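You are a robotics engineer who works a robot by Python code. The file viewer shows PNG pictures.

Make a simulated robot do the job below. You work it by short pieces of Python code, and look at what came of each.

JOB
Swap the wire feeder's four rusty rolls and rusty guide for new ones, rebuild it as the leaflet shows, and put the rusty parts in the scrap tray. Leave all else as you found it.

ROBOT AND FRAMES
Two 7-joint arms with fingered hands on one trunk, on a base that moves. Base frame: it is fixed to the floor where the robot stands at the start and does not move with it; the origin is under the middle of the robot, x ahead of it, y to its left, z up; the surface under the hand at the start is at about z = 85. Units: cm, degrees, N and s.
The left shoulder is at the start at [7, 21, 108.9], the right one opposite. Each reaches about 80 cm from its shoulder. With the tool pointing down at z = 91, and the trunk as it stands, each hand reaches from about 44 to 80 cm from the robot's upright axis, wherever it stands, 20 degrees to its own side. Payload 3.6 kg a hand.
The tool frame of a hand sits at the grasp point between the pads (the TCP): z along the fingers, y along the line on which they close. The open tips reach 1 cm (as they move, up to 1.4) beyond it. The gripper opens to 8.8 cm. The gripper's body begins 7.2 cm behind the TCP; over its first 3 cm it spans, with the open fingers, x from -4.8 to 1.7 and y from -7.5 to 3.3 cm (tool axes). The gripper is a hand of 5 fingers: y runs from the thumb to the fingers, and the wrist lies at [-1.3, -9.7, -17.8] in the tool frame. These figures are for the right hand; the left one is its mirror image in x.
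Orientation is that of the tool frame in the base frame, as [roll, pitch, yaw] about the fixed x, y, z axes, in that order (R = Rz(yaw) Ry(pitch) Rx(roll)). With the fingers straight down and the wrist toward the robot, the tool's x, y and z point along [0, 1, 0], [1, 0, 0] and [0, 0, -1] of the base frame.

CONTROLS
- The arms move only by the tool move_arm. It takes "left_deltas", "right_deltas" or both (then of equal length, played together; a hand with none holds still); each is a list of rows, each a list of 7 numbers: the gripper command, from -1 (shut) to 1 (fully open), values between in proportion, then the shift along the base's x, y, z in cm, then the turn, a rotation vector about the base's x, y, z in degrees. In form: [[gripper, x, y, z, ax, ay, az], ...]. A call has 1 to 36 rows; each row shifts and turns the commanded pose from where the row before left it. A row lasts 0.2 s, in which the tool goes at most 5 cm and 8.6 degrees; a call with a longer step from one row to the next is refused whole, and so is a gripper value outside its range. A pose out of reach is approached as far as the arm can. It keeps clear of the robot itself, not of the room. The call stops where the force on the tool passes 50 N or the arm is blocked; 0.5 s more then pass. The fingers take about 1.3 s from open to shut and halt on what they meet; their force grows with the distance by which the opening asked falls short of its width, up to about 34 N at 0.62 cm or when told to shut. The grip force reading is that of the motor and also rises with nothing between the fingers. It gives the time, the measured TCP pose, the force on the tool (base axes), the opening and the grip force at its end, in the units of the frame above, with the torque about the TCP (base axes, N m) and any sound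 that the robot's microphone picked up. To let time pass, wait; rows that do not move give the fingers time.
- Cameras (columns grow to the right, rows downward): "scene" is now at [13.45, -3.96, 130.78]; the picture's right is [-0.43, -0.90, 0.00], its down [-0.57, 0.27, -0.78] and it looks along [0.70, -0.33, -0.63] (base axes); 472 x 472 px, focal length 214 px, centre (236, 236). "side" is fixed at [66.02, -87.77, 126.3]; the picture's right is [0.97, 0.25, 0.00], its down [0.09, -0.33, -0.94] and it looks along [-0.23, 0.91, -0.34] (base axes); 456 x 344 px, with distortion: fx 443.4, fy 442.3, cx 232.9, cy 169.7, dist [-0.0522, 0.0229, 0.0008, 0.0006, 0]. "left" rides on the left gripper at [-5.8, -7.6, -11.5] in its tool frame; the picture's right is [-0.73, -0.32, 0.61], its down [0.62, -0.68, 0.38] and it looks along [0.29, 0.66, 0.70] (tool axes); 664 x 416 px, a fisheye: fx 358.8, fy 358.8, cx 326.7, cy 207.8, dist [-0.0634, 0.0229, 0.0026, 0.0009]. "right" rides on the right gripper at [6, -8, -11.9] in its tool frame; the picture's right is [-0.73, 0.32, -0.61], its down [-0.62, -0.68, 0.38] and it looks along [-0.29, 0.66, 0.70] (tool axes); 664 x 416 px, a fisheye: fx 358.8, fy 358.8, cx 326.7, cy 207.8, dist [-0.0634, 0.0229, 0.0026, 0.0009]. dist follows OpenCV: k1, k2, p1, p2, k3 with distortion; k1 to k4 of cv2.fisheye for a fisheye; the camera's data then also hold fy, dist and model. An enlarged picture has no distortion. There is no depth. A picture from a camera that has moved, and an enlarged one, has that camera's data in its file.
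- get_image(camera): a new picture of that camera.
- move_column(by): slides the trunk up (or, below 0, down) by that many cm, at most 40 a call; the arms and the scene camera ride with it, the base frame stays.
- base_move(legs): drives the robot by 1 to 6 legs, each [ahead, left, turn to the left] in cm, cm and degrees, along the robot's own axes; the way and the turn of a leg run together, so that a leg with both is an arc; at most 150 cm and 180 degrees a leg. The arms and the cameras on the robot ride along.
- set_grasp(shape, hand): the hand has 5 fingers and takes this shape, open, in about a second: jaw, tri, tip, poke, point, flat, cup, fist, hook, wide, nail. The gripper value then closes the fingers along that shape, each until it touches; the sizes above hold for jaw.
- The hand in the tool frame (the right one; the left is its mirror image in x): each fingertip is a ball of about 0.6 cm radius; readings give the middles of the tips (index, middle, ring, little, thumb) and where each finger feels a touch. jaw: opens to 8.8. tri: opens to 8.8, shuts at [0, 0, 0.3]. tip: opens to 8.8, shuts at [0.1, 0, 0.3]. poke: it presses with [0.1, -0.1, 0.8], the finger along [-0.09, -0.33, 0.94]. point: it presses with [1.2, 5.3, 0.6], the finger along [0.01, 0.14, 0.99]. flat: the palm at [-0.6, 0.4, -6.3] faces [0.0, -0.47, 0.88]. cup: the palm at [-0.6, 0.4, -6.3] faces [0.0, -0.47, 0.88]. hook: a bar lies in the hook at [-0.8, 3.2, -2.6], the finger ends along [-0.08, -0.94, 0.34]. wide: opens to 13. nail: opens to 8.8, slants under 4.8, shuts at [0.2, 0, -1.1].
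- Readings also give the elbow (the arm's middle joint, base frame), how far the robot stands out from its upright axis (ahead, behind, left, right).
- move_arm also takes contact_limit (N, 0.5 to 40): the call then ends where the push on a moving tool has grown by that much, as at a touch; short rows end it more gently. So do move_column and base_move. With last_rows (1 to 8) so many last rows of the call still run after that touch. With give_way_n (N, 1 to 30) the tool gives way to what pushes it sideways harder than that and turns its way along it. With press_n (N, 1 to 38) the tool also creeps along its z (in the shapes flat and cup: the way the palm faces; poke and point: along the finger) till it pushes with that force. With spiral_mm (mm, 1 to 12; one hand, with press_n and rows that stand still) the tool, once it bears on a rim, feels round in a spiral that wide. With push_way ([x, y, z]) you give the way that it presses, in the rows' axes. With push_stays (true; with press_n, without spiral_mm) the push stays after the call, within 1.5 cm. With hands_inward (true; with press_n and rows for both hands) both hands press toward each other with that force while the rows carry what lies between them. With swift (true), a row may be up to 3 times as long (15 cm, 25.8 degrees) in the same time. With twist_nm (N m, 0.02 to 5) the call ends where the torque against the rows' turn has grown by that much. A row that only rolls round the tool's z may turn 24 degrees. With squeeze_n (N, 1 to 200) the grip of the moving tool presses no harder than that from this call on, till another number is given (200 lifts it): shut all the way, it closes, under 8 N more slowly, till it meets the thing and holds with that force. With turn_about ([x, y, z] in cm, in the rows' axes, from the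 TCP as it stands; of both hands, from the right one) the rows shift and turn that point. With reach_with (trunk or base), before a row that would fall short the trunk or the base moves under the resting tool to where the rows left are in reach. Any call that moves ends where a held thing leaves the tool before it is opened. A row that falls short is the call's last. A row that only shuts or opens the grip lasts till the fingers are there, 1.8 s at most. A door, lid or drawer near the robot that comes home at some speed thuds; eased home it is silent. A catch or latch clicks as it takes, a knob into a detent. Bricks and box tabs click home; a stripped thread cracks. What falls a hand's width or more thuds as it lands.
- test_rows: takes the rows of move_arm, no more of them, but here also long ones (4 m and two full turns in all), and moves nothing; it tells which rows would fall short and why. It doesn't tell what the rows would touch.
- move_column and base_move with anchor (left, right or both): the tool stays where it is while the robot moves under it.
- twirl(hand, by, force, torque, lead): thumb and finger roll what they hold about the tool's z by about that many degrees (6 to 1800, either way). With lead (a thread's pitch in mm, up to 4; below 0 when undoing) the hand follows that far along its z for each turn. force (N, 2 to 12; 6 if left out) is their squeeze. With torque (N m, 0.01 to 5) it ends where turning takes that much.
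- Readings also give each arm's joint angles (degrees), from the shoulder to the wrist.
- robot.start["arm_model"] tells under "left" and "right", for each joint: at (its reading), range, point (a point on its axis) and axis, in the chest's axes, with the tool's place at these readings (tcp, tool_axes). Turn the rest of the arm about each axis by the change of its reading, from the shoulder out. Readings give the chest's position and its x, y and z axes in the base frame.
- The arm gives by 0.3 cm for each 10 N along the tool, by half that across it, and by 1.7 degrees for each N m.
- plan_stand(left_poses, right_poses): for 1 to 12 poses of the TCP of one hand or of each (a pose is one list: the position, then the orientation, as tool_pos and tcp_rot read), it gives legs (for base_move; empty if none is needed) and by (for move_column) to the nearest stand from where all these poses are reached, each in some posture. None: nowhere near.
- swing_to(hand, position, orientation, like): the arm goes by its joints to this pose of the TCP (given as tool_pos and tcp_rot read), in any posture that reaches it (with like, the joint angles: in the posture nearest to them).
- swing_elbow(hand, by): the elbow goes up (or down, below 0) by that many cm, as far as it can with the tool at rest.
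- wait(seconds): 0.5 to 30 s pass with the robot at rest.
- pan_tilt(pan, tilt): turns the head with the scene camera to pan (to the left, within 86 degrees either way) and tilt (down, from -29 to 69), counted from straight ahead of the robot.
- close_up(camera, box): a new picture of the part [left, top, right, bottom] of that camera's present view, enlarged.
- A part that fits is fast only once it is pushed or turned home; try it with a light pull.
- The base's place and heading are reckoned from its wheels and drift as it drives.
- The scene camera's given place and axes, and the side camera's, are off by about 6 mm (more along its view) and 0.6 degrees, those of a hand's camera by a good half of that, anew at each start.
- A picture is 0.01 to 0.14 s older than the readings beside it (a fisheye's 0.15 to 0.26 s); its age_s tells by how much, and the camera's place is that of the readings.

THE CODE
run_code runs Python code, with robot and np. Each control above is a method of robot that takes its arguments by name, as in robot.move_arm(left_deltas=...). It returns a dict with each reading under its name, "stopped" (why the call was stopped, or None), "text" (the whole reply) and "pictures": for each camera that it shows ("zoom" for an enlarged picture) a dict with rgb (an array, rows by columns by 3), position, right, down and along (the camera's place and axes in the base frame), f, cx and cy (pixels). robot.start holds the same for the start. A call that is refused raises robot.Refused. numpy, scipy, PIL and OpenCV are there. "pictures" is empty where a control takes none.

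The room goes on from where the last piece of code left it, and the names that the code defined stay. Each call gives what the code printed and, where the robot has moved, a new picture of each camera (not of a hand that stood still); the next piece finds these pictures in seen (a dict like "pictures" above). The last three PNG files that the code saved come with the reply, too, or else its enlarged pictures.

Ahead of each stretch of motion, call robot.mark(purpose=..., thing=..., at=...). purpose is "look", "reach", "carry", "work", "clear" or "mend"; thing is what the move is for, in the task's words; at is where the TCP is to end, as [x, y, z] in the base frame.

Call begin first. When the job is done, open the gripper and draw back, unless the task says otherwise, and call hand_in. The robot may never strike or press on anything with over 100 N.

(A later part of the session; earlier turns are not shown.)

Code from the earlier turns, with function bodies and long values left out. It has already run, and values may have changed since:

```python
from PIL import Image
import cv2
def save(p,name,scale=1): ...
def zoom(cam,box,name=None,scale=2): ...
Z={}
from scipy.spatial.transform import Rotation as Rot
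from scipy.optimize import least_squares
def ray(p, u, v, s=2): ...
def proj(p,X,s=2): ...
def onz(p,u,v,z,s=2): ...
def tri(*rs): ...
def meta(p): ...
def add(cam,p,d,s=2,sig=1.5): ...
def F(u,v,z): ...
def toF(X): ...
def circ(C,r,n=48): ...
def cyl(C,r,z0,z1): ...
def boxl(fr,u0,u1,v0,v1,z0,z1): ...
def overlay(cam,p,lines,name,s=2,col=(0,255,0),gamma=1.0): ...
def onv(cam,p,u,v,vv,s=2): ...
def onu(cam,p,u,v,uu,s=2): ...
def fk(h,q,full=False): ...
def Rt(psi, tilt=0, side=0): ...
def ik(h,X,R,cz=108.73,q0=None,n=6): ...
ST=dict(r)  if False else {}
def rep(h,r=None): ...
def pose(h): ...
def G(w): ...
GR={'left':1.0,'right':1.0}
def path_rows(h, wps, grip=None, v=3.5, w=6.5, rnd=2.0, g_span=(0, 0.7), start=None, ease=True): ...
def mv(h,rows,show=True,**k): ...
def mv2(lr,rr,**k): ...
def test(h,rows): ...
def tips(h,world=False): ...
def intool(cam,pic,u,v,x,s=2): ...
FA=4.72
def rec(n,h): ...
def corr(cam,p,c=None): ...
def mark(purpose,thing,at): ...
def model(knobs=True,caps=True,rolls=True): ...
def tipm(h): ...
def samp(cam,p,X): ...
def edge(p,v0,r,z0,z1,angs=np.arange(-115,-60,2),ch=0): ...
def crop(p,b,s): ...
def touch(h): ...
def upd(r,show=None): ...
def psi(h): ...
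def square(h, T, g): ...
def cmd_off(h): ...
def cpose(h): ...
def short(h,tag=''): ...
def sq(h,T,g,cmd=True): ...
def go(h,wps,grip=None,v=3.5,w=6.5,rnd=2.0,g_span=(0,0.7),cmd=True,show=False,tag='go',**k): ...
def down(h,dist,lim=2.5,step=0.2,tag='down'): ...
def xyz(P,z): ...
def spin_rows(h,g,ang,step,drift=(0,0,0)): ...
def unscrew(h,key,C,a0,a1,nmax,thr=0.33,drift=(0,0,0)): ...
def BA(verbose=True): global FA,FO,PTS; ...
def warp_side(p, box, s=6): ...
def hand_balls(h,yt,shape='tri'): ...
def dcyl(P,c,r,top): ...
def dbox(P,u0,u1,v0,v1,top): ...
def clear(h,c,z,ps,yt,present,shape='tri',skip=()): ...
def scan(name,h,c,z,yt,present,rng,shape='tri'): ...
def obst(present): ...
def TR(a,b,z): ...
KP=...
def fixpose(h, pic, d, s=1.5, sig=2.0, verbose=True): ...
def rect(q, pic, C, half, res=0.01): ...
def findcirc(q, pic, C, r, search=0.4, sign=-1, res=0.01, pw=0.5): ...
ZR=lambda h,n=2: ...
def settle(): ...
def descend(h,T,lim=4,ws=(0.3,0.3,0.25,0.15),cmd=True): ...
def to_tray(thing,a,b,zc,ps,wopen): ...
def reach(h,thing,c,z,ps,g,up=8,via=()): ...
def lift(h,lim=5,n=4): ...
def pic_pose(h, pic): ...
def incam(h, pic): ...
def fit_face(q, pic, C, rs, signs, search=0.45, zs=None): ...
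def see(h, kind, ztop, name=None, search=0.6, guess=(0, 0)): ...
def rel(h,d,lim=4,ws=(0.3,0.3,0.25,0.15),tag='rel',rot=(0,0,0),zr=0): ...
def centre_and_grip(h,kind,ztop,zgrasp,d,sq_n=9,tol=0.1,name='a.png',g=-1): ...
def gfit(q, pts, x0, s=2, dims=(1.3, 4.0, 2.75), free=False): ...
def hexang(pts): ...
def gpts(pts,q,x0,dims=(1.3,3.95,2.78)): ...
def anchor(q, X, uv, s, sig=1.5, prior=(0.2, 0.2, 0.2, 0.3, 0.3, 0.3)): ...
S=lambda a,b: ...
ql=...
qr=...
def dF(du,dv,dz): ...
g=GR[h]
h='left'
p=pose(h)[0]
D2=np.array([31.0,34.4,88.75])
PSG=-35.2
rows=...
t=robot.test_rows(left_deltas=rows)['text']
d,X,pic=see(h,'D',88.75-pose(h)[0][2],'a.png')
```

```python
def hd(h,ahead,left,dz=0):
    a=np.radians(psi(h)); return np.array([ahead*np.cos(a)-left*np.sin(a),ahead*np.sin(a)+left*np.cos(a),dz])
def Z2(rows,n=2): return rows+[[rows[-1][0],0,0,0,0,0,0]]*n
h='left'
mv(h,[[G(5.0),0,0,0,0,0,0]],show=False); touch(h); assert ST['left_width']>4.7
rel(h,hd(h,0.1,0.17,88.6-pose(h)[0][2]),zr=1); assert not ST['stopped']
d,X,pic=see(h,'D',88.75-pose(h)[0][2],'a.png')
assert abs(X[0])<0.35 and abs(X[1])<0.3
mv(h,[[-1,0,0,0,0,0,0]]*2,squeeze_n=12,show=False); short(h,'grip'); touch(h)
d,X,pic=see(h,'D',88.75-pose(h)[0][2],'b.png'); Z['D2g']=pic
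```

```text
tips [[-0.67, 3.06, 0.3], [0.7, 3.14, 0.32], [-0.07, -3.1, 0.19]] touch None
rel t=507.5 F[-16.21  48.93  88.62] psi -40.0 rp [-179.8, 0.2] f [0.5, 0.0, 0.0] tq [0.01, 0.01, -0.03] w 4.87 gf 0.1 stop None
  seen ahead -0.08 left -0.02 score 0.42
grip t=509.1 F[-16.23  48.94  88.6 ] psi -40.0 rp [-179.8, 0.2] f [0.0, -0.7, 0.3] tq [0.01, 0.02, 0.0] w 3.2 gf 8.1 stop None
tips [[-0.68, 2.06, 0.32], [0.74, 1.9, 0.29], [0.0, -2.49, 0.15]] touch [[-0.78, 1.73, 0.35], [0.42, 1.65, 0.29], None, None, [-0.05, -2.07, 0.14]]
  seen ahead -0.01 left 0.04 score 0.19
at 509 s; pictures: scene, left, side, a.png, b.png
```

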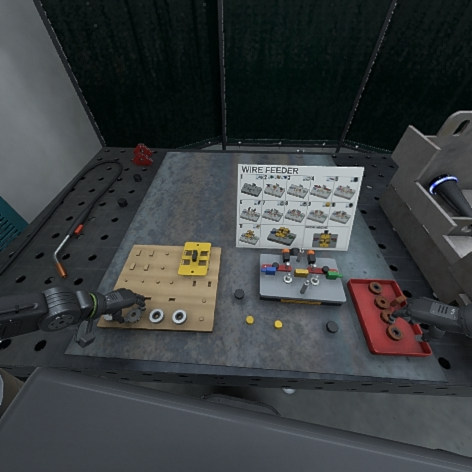

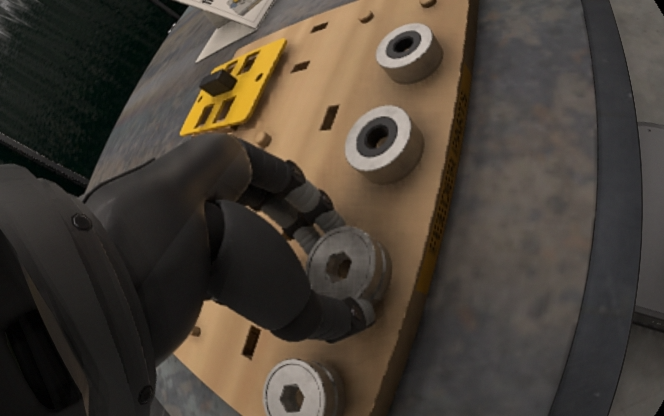

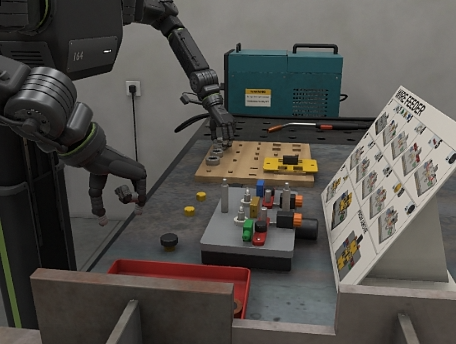

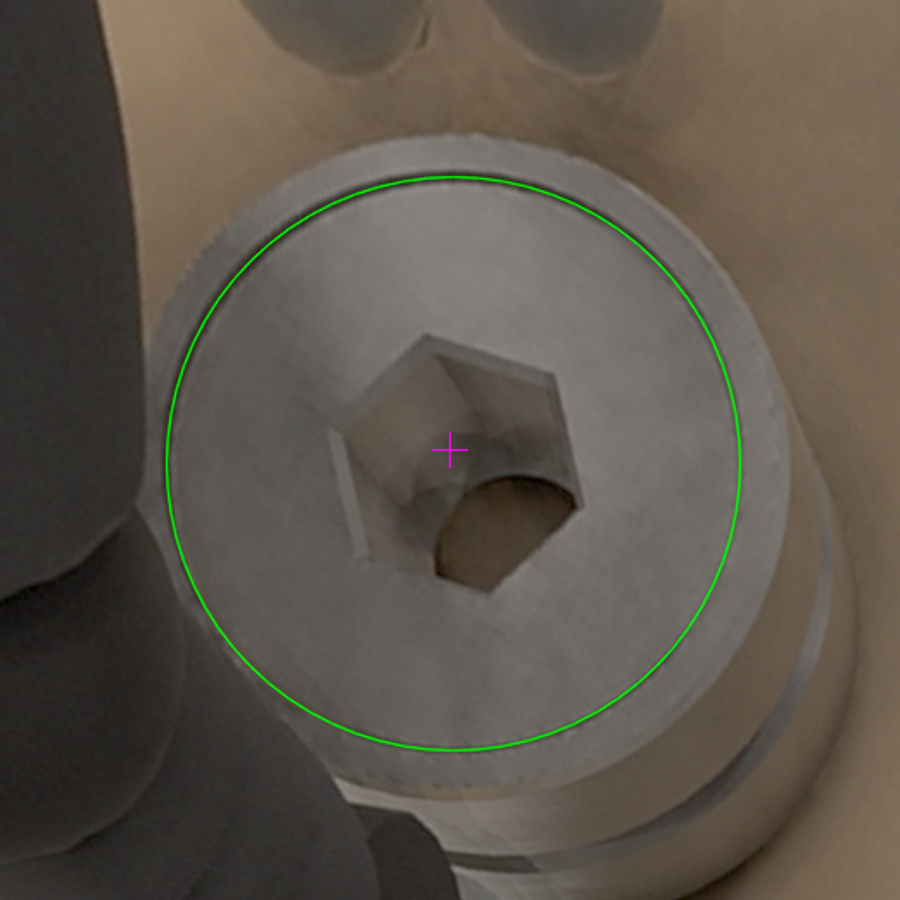

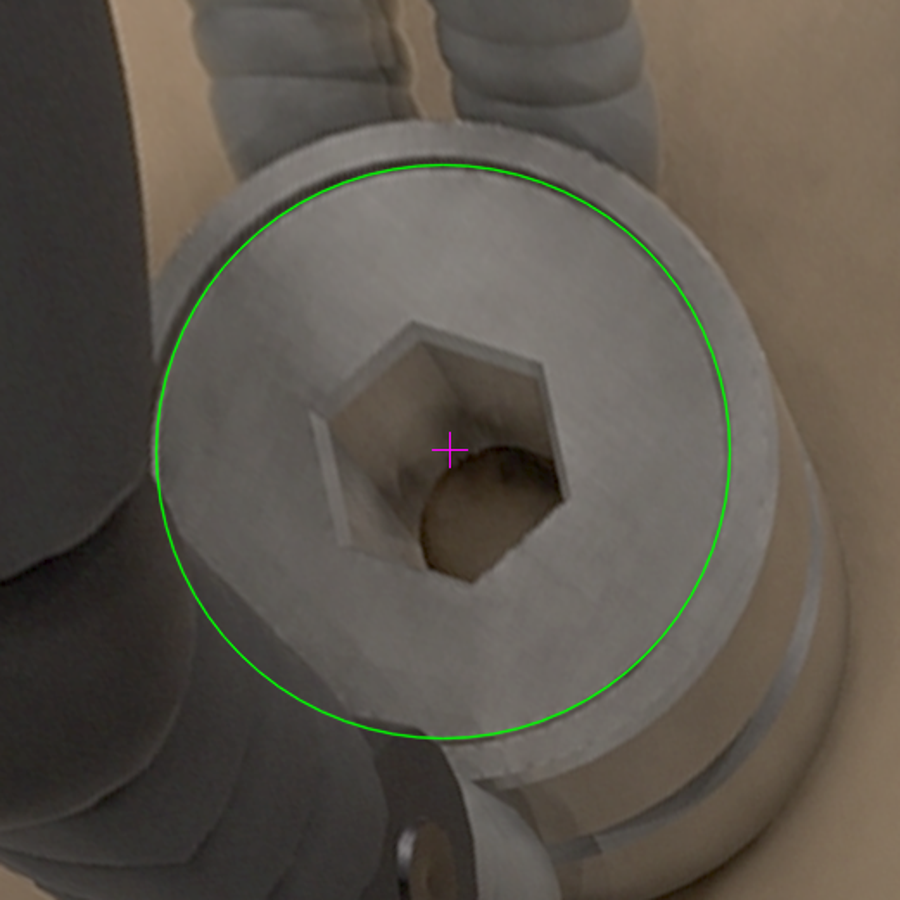

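```python
h='left'; mark('carry','new drive roll (left)',F(-2,4.2,92.3))
mv(h,[[-1,0,0,0,0,0,0]]+[[-1,0,0,0.3,0,0,0]]*3+[[-1,0,0,0.5,0,0,0]]*3+[[-1,0,0,0,0,0,0]]*2,contact_limit=6,show=False); short(h,'lift'); touch(h)
d,X,pic=see(h,'D',0.15,'b.png'); Z['D2h']=pic
Z['D2s']=zoom('side',[195,125,255,170],'c.png',2)
```

```text
lift t=511.0 F[-16.03  48.84  90.98] psi -40.0 rp [-179.8, 0.2] f [-0.5, 0.4, -1.0] tq [0.01, 0.02, 0.02] w 3.06 gf 12.2 stop None
tips [[-0.84, 1.97, 0.36], [0.77, 1.99, 0.34], [0.01, -2.48, 0.25]] touch [[-0.86, 1.73, 0.29], [0.6, 1.47, 0.24], None, None, [-0.03, -2.05, 0.15]]
  seen ahead 0.06 left 0.08 score 0.21
at 511 s; pictures: scene, left, side, b.png, c.png
```

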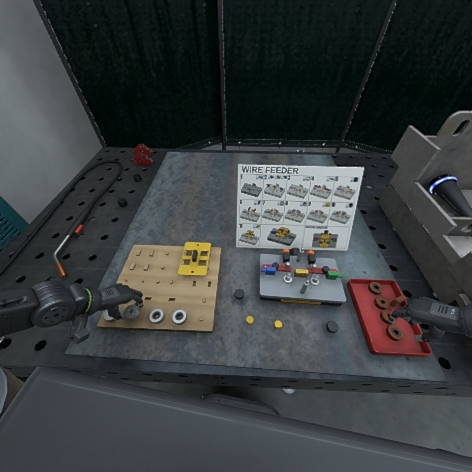

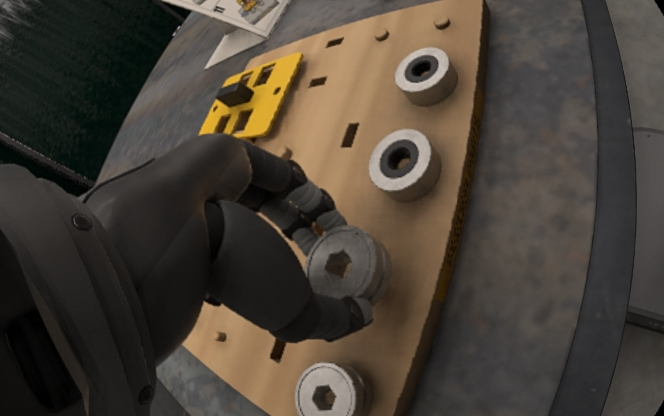

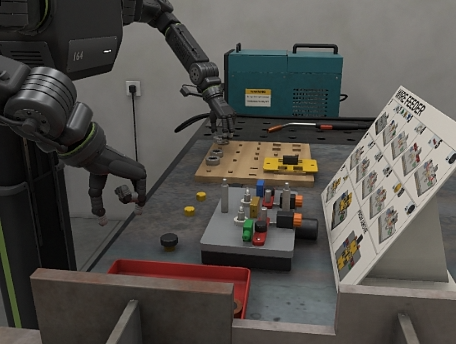

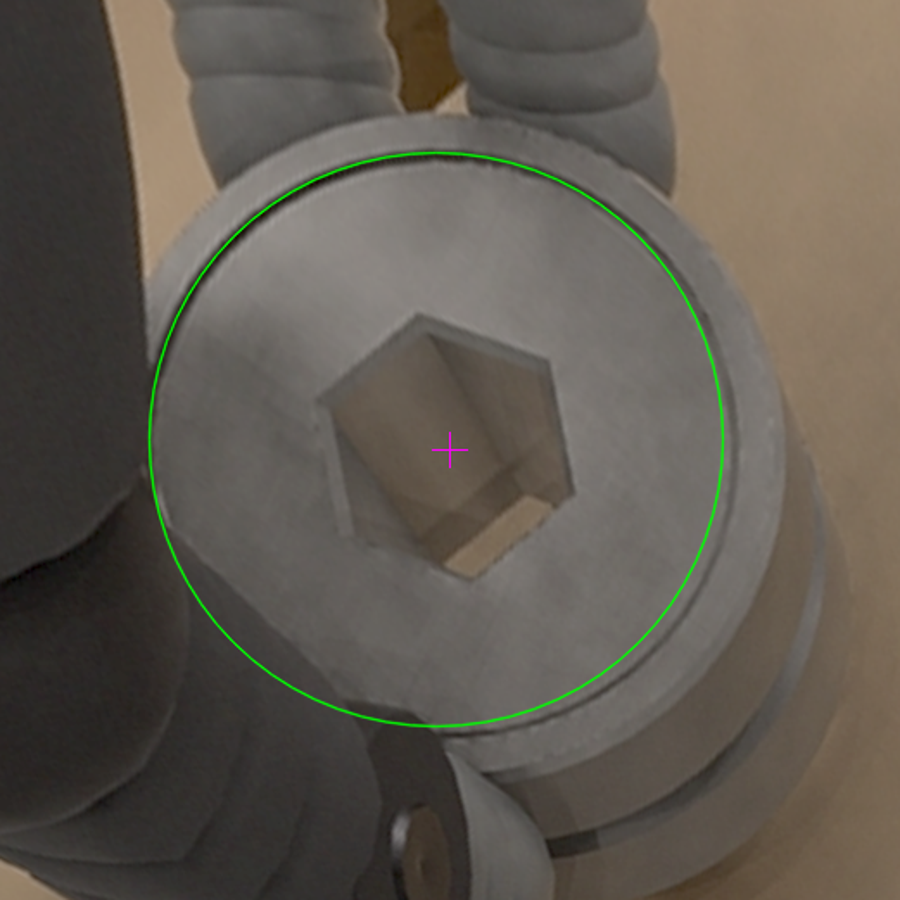

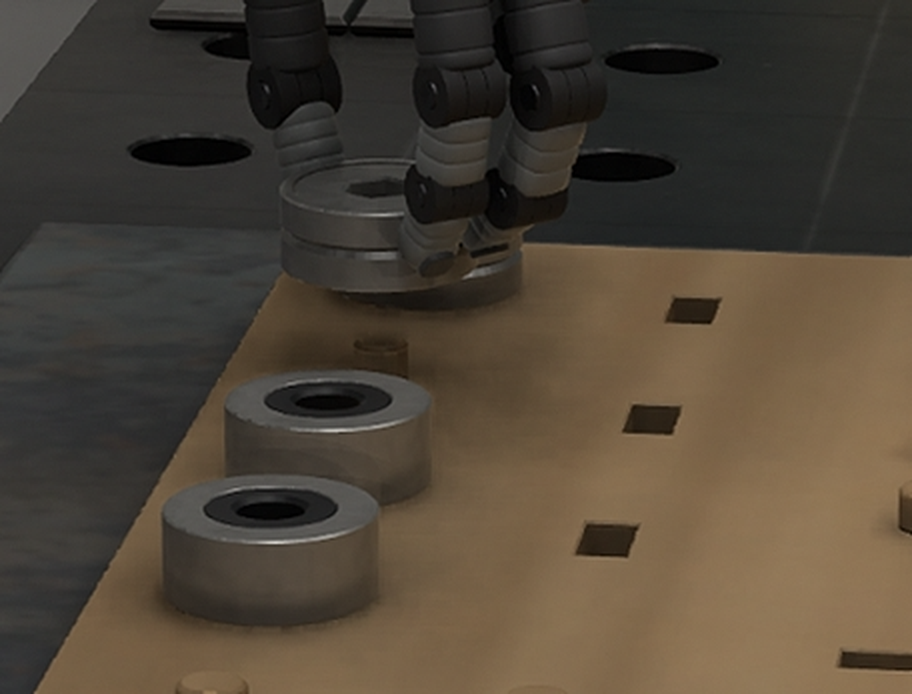

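```python
h='left'; p=pose(h)[0]
T=F(-2,4.2,95.5)
rows=path_rows(h,[(xyz(p,96)+[1,-2,0],None),(F(-2.5,12,99),Rt(FA-100.3)),(F(-2,4.2,98.8),None),(T,None)],rnd=2.0,start=cpose(h))
t=robot.test_rows(left_deltas=rows)['text']; assert 'every row' in t,t
mv(h,Z2(rows),show=False); short(h,'above shaft'); touch(h)
d,X,pic=see(h,'D',0.15,None)
Z['DLw']=zoom('left',[200,60,556,416],'a.png',2)
Z['DLr']=zoom('right',[310,25,400,115],'b.png',1.5); Z['DLs']=zoom('side',[215,170,285,222],'c.png',2)
```

```text
above shaft t=516.0 F[-1.95  4.04 95.54] psi -100.7 rp [-179.9, 0.2] f [-0.5, 0.4, -1.5] tq [0.01, -0.02, 0.04] w 3.09 gf 12.2 stop None
tips [[-0.72, 1.92, 0.31], [0.71, 1.88, 0.26], [0.06, -2.5, 0.25]] touch [[-0.61, 1.71, 0.28], [0.51, 1.65, 0.36], None, None, [0.11, -1.95, 0.2]]
  seen ahead 0.01 left 0.10 score 0.33
at 516 s; pictures: scene, left, side, a.png, b.png, c.png
```

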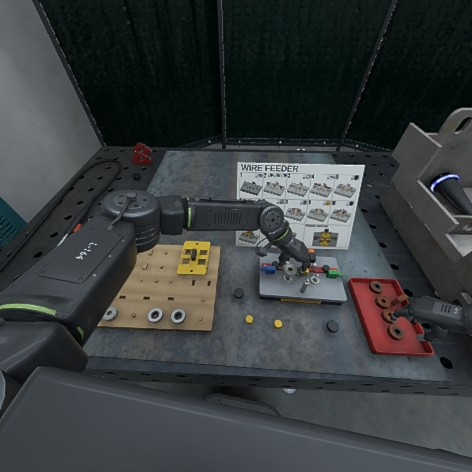

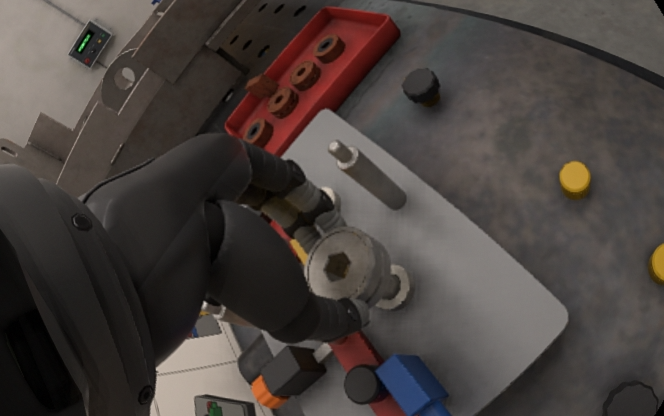

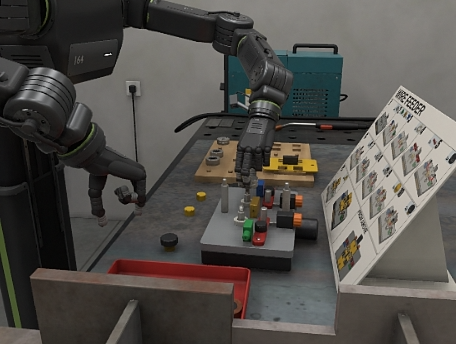

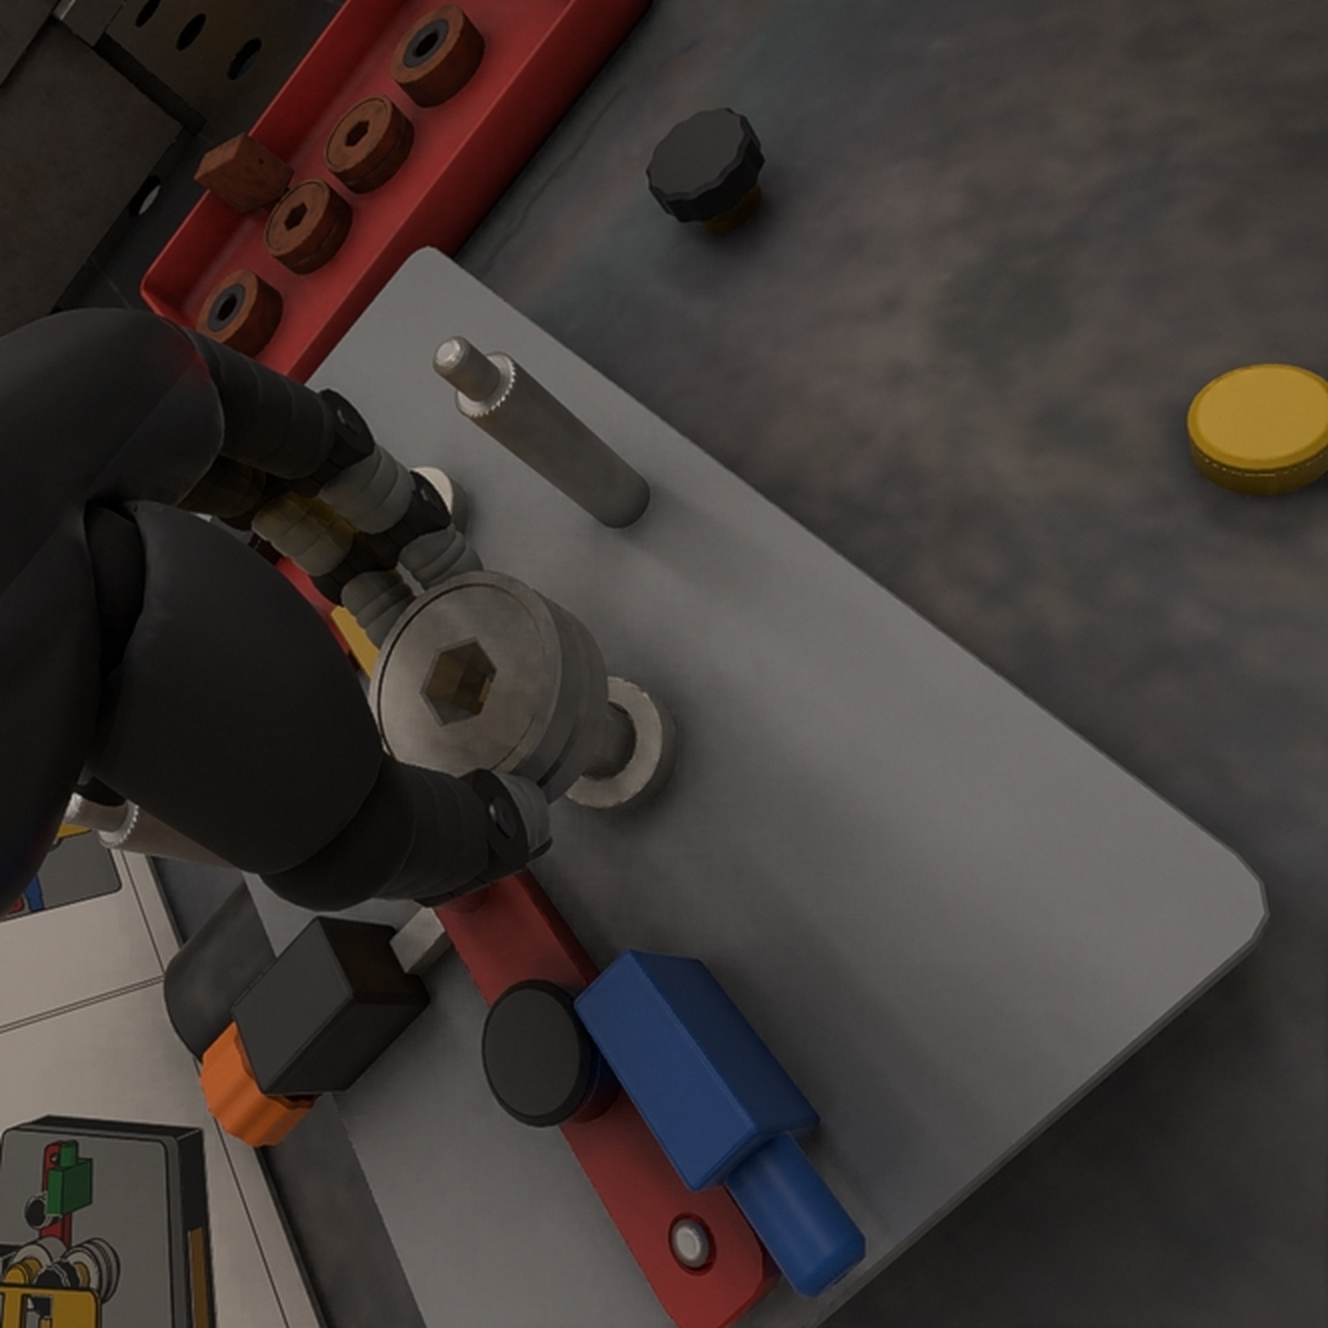

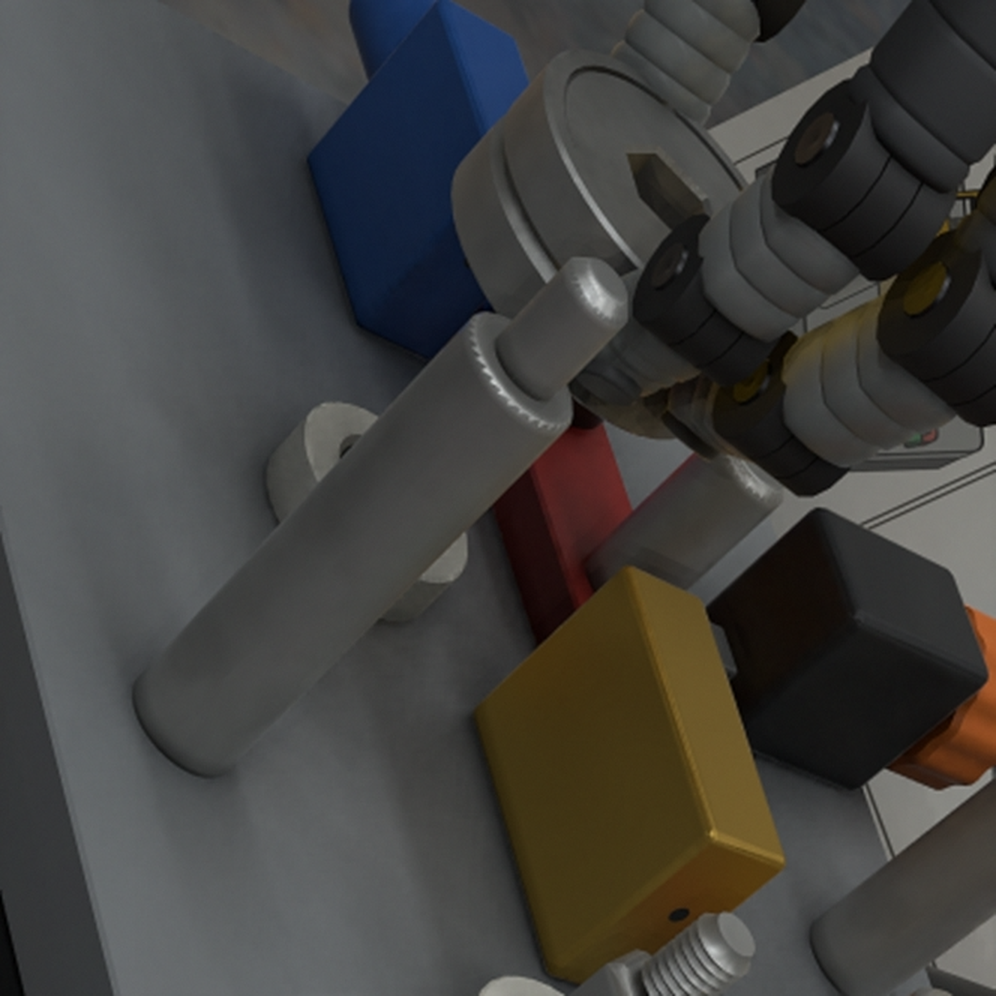

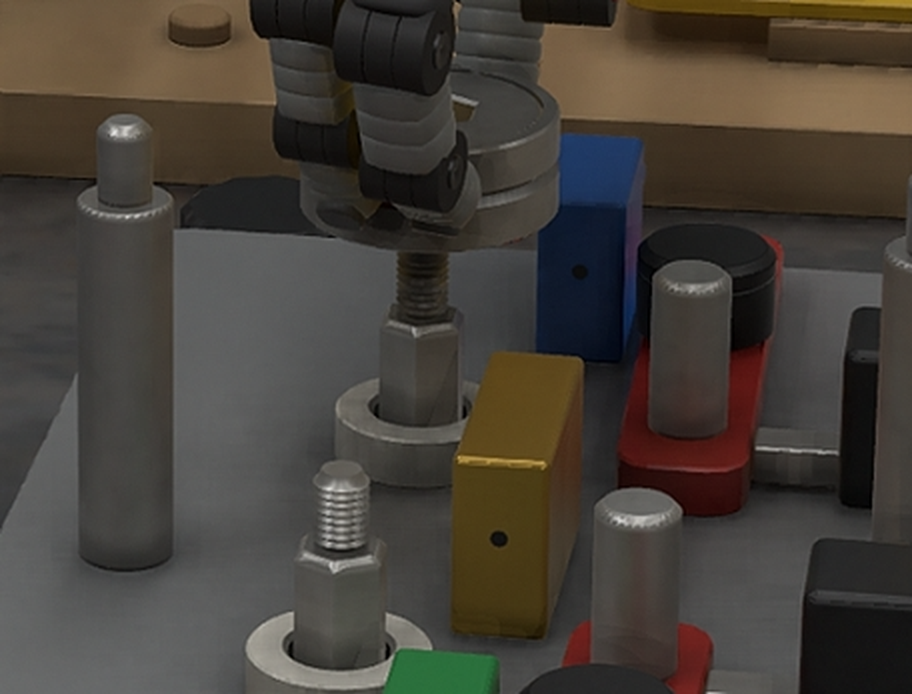

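```python
P,RR,ql=fixpose('left',Z['DLw'],{'fpin':(450,355),'lbc':(533,1053),'lap':(688,1243)},s=2)
print('spacer',[ (toF(a),b) for a,b in [findcirc(ql,Z['DLw'],F(-2,4.2,90.85),r,0.3,-1) for r in (1.3,1.35,1.4)]])
qs=anchor(corr('side',Z['DLs']),[KP['fpin'],KP['studR'],KP['axL'],KP['axR']],[(125,120),(341,466),(693,271),(638,499)],2)
for z in (95.6,95.7,95.8):
    X=onz(ql,458,681,z,2); print(z,toF(X),proj(qs,X,2))
overlay_q=lambda q,p,lines,name,s=2:None
def ov(q,p,lines,name,s=2):
    a=p['rgb'].astype(np.uint8); im=np.array(Image.fromarray(a).resize((int(a.shape[1]*s),int(a.shape[0]*s)),Image.LANCZOS)).copy()
    for l in lines: cv2.polylines(im,[np.round(proj(q,l,s)*16).astype(np.int32)],False,(0,255,0),1,cv2.LINE_AA,4)
    Image.fromarray(im).save(name)
X=onz(ql,458,681,95.65,2)
ov(qs,Z['DLs'],cyl(X,1.98,95.65-1.6,95.65)+cyl(F(-2,4.2,0),0.4,92.45,93.4),'a.png')
qr=anchor(corr('right',Z['DLr']),[KP['fpin'],KP['studR'],F(-0.62,1.97,92.8),F(-0.62,-1.97,92.8)],[(607,291),(733,937),(629,567),(712,836)],1.5)
ov(qr,Z['DLr'],cyl(X,1.98,95.65-1.6,95.65)+cyl(X,1.66,95.65,95.65),'b.png',1.5)
print(toF(cpose('left')[0]))
```

```text
true F [-1.9   4.11 95.71] read [-1.95  4.04 95.54] cmd [-1.97  4.1  95.51] rot corr [0.09 0.   0.03] res [-0.8 -0.9 -0.3 -1.4  0.3  1.9]
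spacer [(array([-2.01,  4.19, 90.85]), 0.4375269412994385), (array([-1.98,  4.13, 90.85]), 0.3359106481075287), (array([-2.07,  4.09, 90.85]), 0.2523361146450043)]
  anchor [-0.12  0.16 -0.31  0.06  0.25 -0.11] res [ 1.1 -0.1  4.2  0.4  0.1 -2.1 -5.4  1.8]
95.6 [-1.91  4.19 95.6 ] [[433.9  109.72]]
95.7 [-1.94  4.27 95.7 ] [[432.39 101.53]]
95.8 [-1.97  4.34 95.8 ] [[430.89  93.35]]
  anchor [-0.29 -0.21  0.15 -0.24 -0.27 -0.03] res [-0.8 -0.7 -0.7 -1.  -1.1 -1.2  2.6  3.1]
[-1.97  4.1  95.51]
at 516 s; pictures: scene, side, a.png, b.png
```

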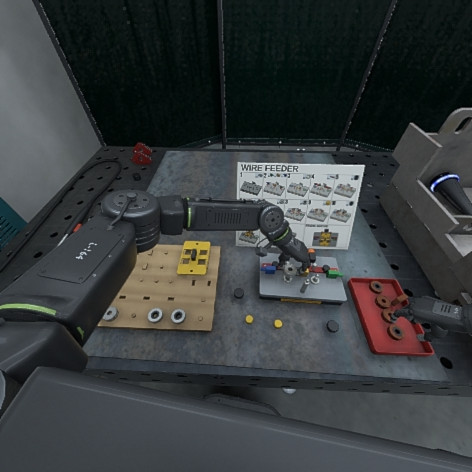

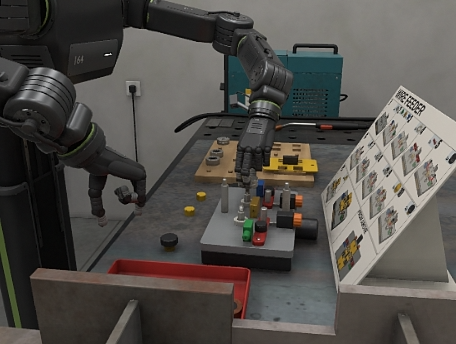

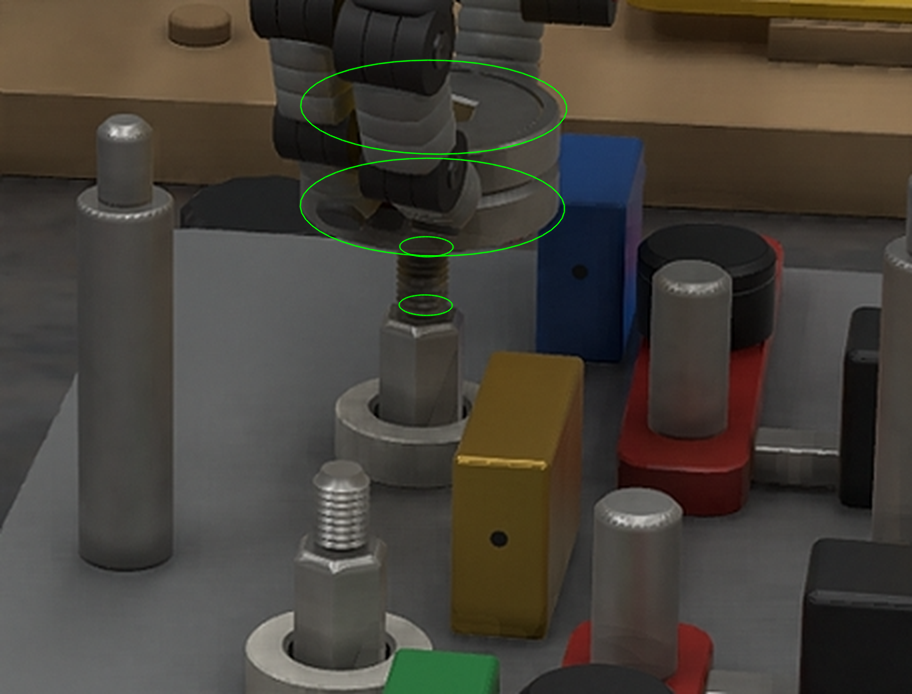

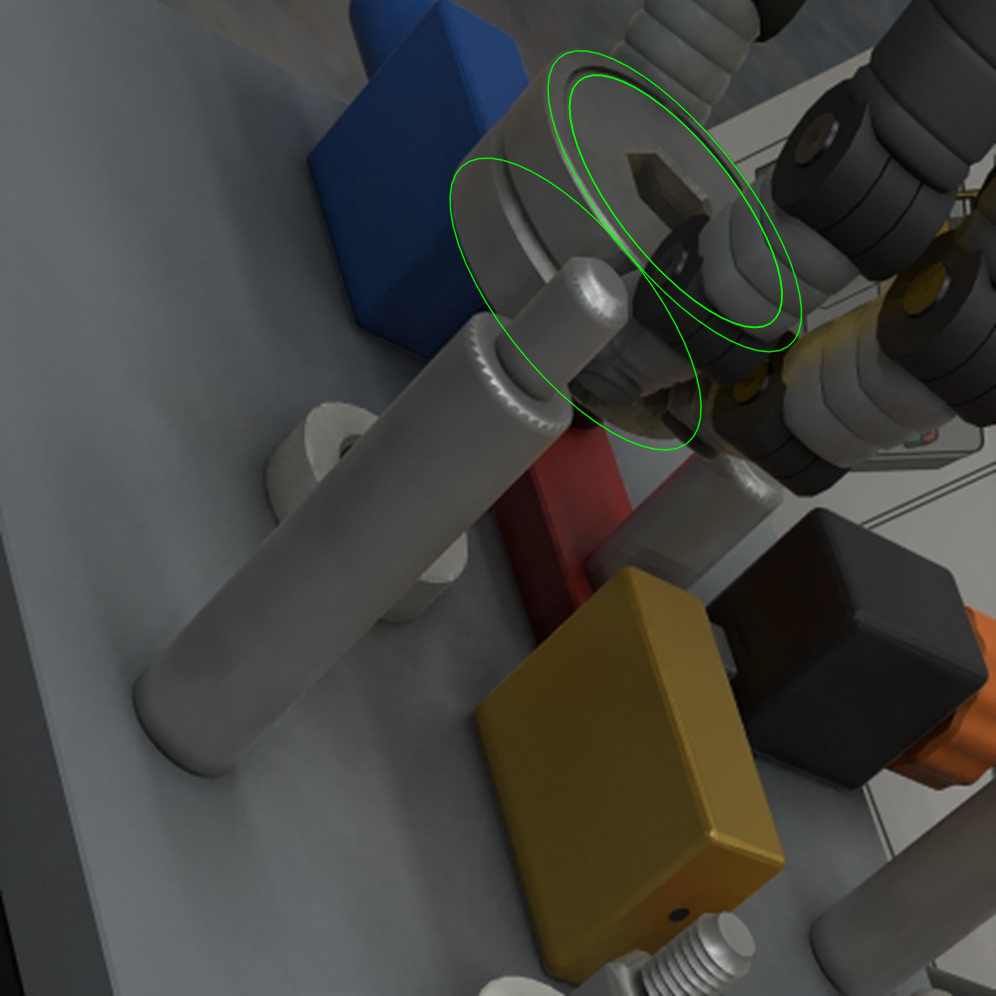

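```python
h='left'; g=GR[h]; d=dF(-0.08,-0.03,0)
rows=[[g,d[0],d[1],-0.3,0,0,0.3]]+[[g,0,0,-0.3,0,0,0]]*3+[[g,0,0,-0.2,0,0,0]]*12
mv(h,[[float(x) for x in r] for r in rows],contact_limit=4,show=False); short(h,'insert'); touch(h)
settle(); print(ST['left_mean force'])
Z['DL1']=zoom('left',[250,170,450,370],'a.png',1.5); Z['DL1s']=zoom('side',[215,170,285,222],'c.png',2)
```

```text
insert t=518.5 F[-2.04  4.18 93.54] psi -100.1 rp [-179.8, 0.2] f [1.7, -1.3, 0.5] tq [-0.03, 0.01, 0.01] w 3.1 gf 12.3 stop stopped in row 10 (left hand): the force on the tool changed by as much as was asked; the commanded pose now lies on the row's line, as far along as the tool got
tips [[-0.68, 2.1, 0.33], [0.71, 1.88, 0.26], [0.06, -2.5, 0.25]] touch [[-0.6, 1.71, 0.29], [0.46, 1.6, 0.31], None, None, [0.03, -2.03, 0.23]]
[0.65, -2.49, 0.45]
at 519 s; pictures: scene, left, side, a.png, c.png
```

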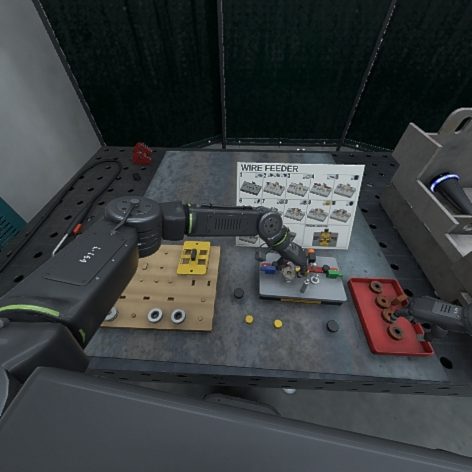

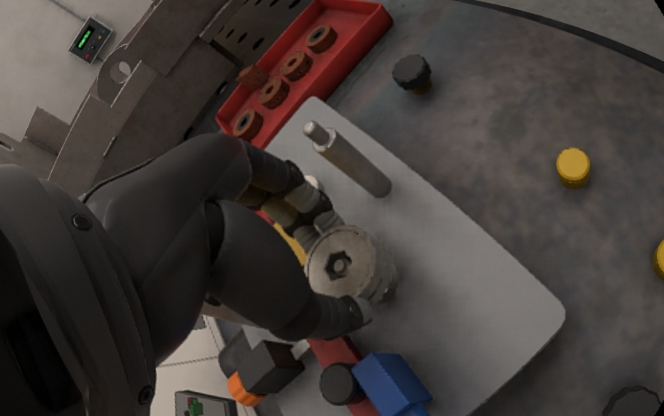

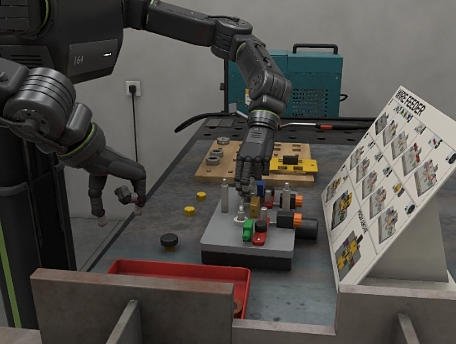

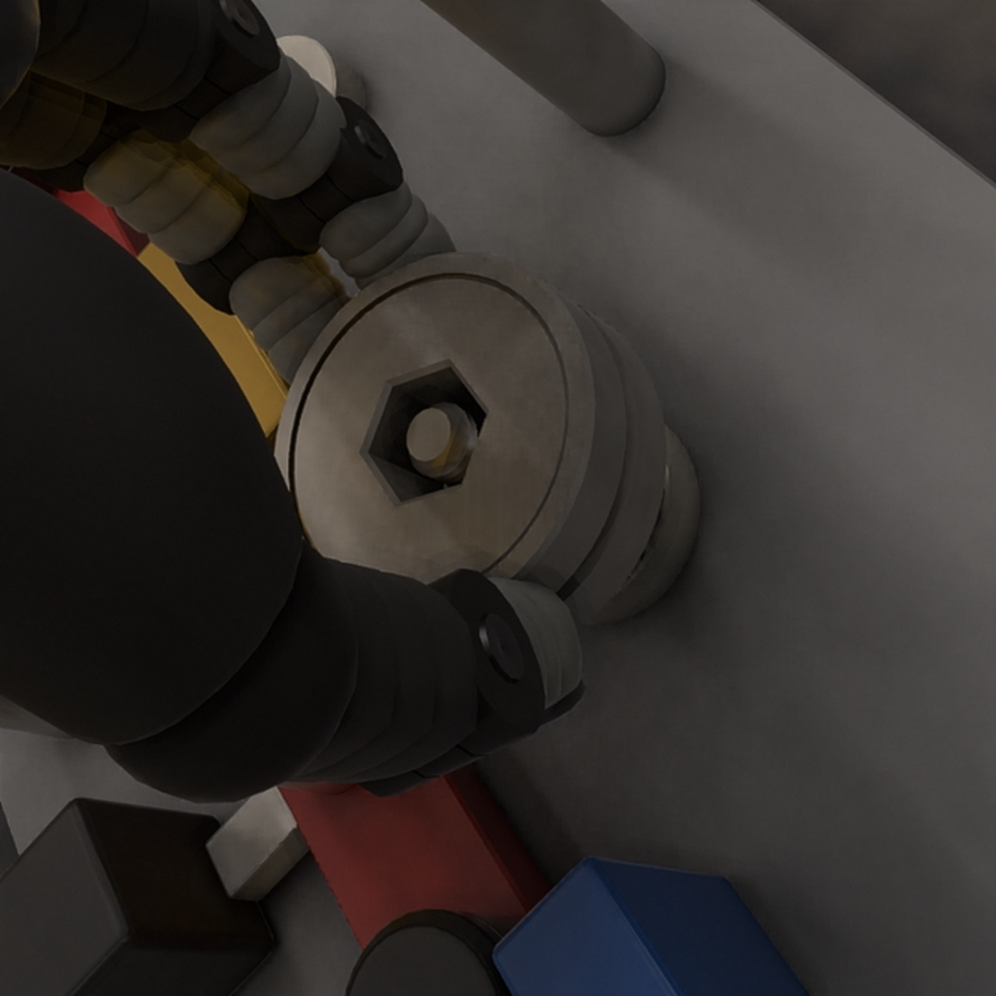

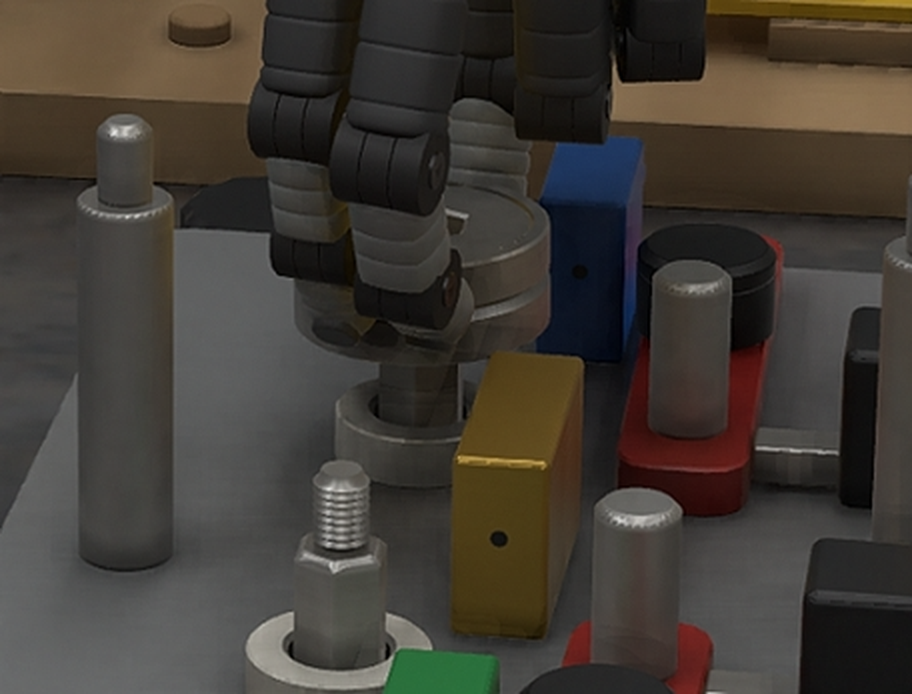

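```python
rows=[[g,0.02,-0.07,0,0,0,0]]+[[g,0,0,-0.15,0,0,0]]*10
mv(h,[[float(x) for x in r] for r in rows],contact_limit=6,show=False); short(h,'insert'); touch(h)
settle(); print(ST['left_mean force'])
Z['DL2']=zoom('left',[250,170,450,370],'a.png',1.5); Z['DL2s']=zoom('side',[215,170,285,222],'c.png',2)
```

```text
insert t=521.7 F[-2.    4.07 92.24] psi -100.2 rp [-179.8, 0.1] f [3.7, -2.7, 1.8] tq [-0.05, -0.01, -0.03] w 2.99 gf 11.5 stop None
tips [[-0.77, 2.03, 0.3], [0.75, 2.01, 0.39], [0.03, -2.3, 0.13]] touch [[-0.66, 1.82, 0.27], [0.63, 1.62, 0.38], None, None, [0.14, -1.95, 0.15]]
[2.58, -1.98, 3.51]
at 522 s; pictures: scene, left, side, a.png, c.png
```

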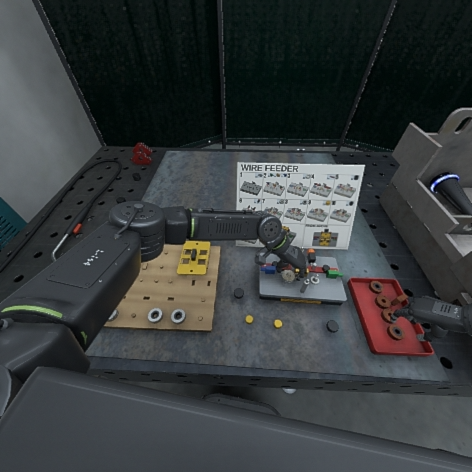

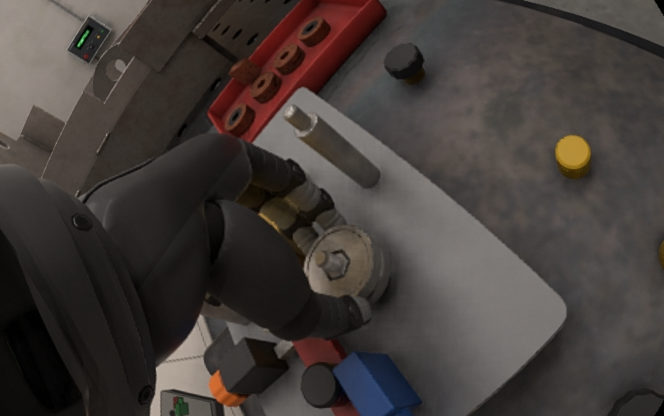

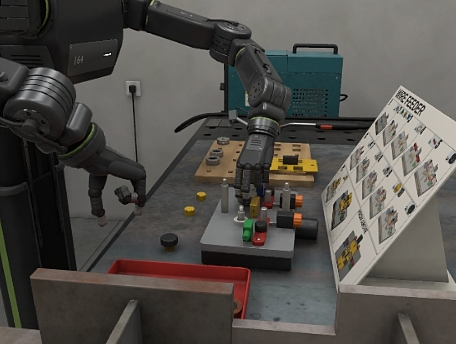

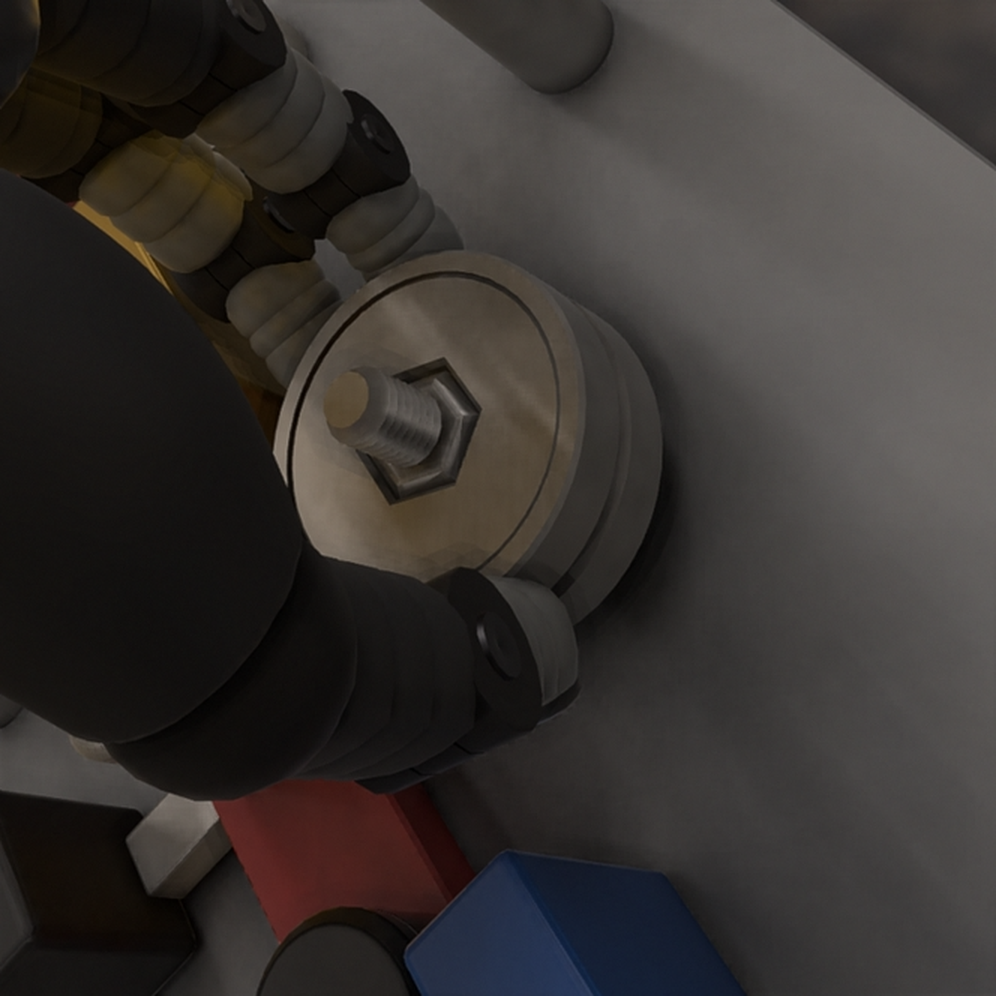

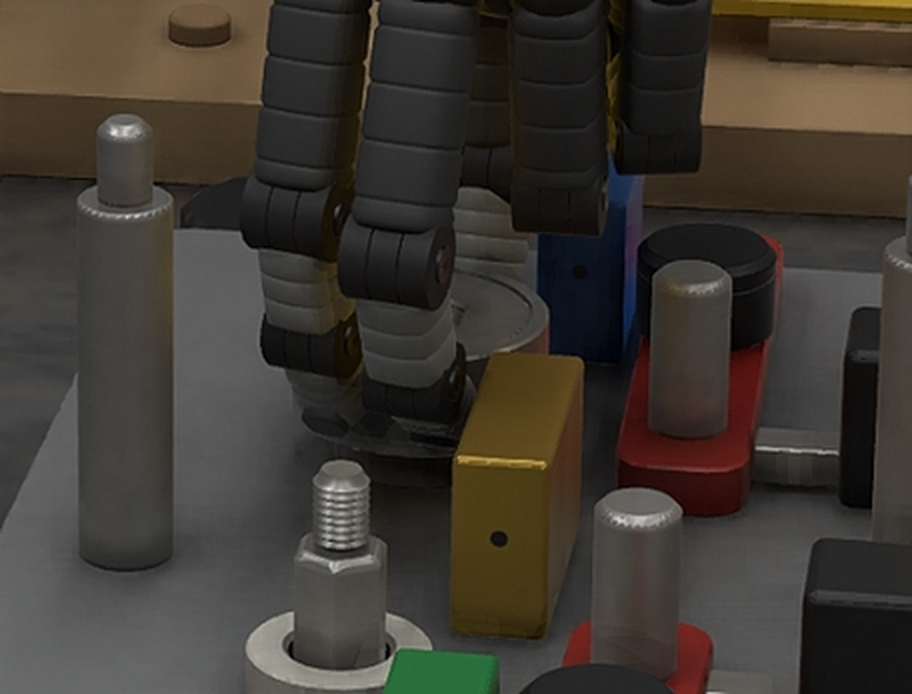

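```python
h='left'; rec('DLnew',h); p=pose(h)[0]
D1=np.array([31.1-0.87,34.42+6.5,88.75]); PSG=-33
mark('clear','new drive roll (left)',xyz(p,99))
mv(h,[[G(4.4),0,0,0,0,0,0]],show=False); short(h,'open'); touch(h)
rel(h,[0,0,1.8],lim=4,ws=(0.2,0.35,0.45),tag='up'); assert not ST['stopped']
Z['DL3']=zoom('left',[250,170,450,370],'b.png',1.5)
mark('reach','new drive roll (right)',xyz(D1,88.6))
p=pose(h)[0]
rows=path_rows(h,[(xyz(p,99),None),(F(-3,12,99.5),None),(xyz(D1,96),Rt(PSG)),(xyz(D1,90.6),None)],G(5.0),rnd=2.0,start=cpose(h),g_span=(0.3,0.7))
t=robot.test_rows(left_deltas=rows)['text']; assert 'every row' in t,t
mv(h,Z2(rows),show=False); short(h,'above roll'); touch(h)
d,X,pic=see(h,'D',88.75-pose(h)[0][2],'a.png'); print(d,pose(h)[0]+d)
Z['DL3s']=zoom('side',[215,170,285,222],'c.png',2)
```

```text
open t=524.7 F[-2.    4.05 92.26] psi -100.2 rp [-179.7, 0.2] f [-0.1, 0.4, 0.3] tq [-0.02, 0.01, 0.03] w 4.32 gf 0.1 stop None
tips [[-0.82, 2.71, 0.34], [0.81, 2.78, 0.43], [0.02, -2.9, 0.31]] touch None
up t=526.0 F[-2.01  4.15 93.95] psi -100.2 rp [-179.7, 0.1] f [0.1, 0.1, -0.3] tq [-0.03, 0.05, 0.01] w 4.32 gf 0.0 stop None
above roll t=531.4 F[-16.46  55.41  90.71] psi -37.8 rp [179.9, 0.0] f [0.8, -0.4, -0.4] tq [0.01, 0.01, 0.0] w 4.92 gf 0.0 stop None
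tips [[-0.73, 2.95, 0.3], [0.7, 3.05, 0.31], [-0.03, -3.12, 0.27]] touch None
  seen ahead 0.15 left -0.04 score 0.44
[ 0.1  -0.12  0.  ] [30.32 40.83 90.71]
at 531 s; pictures: scene, left, side, b.png, a.png, c.png
```

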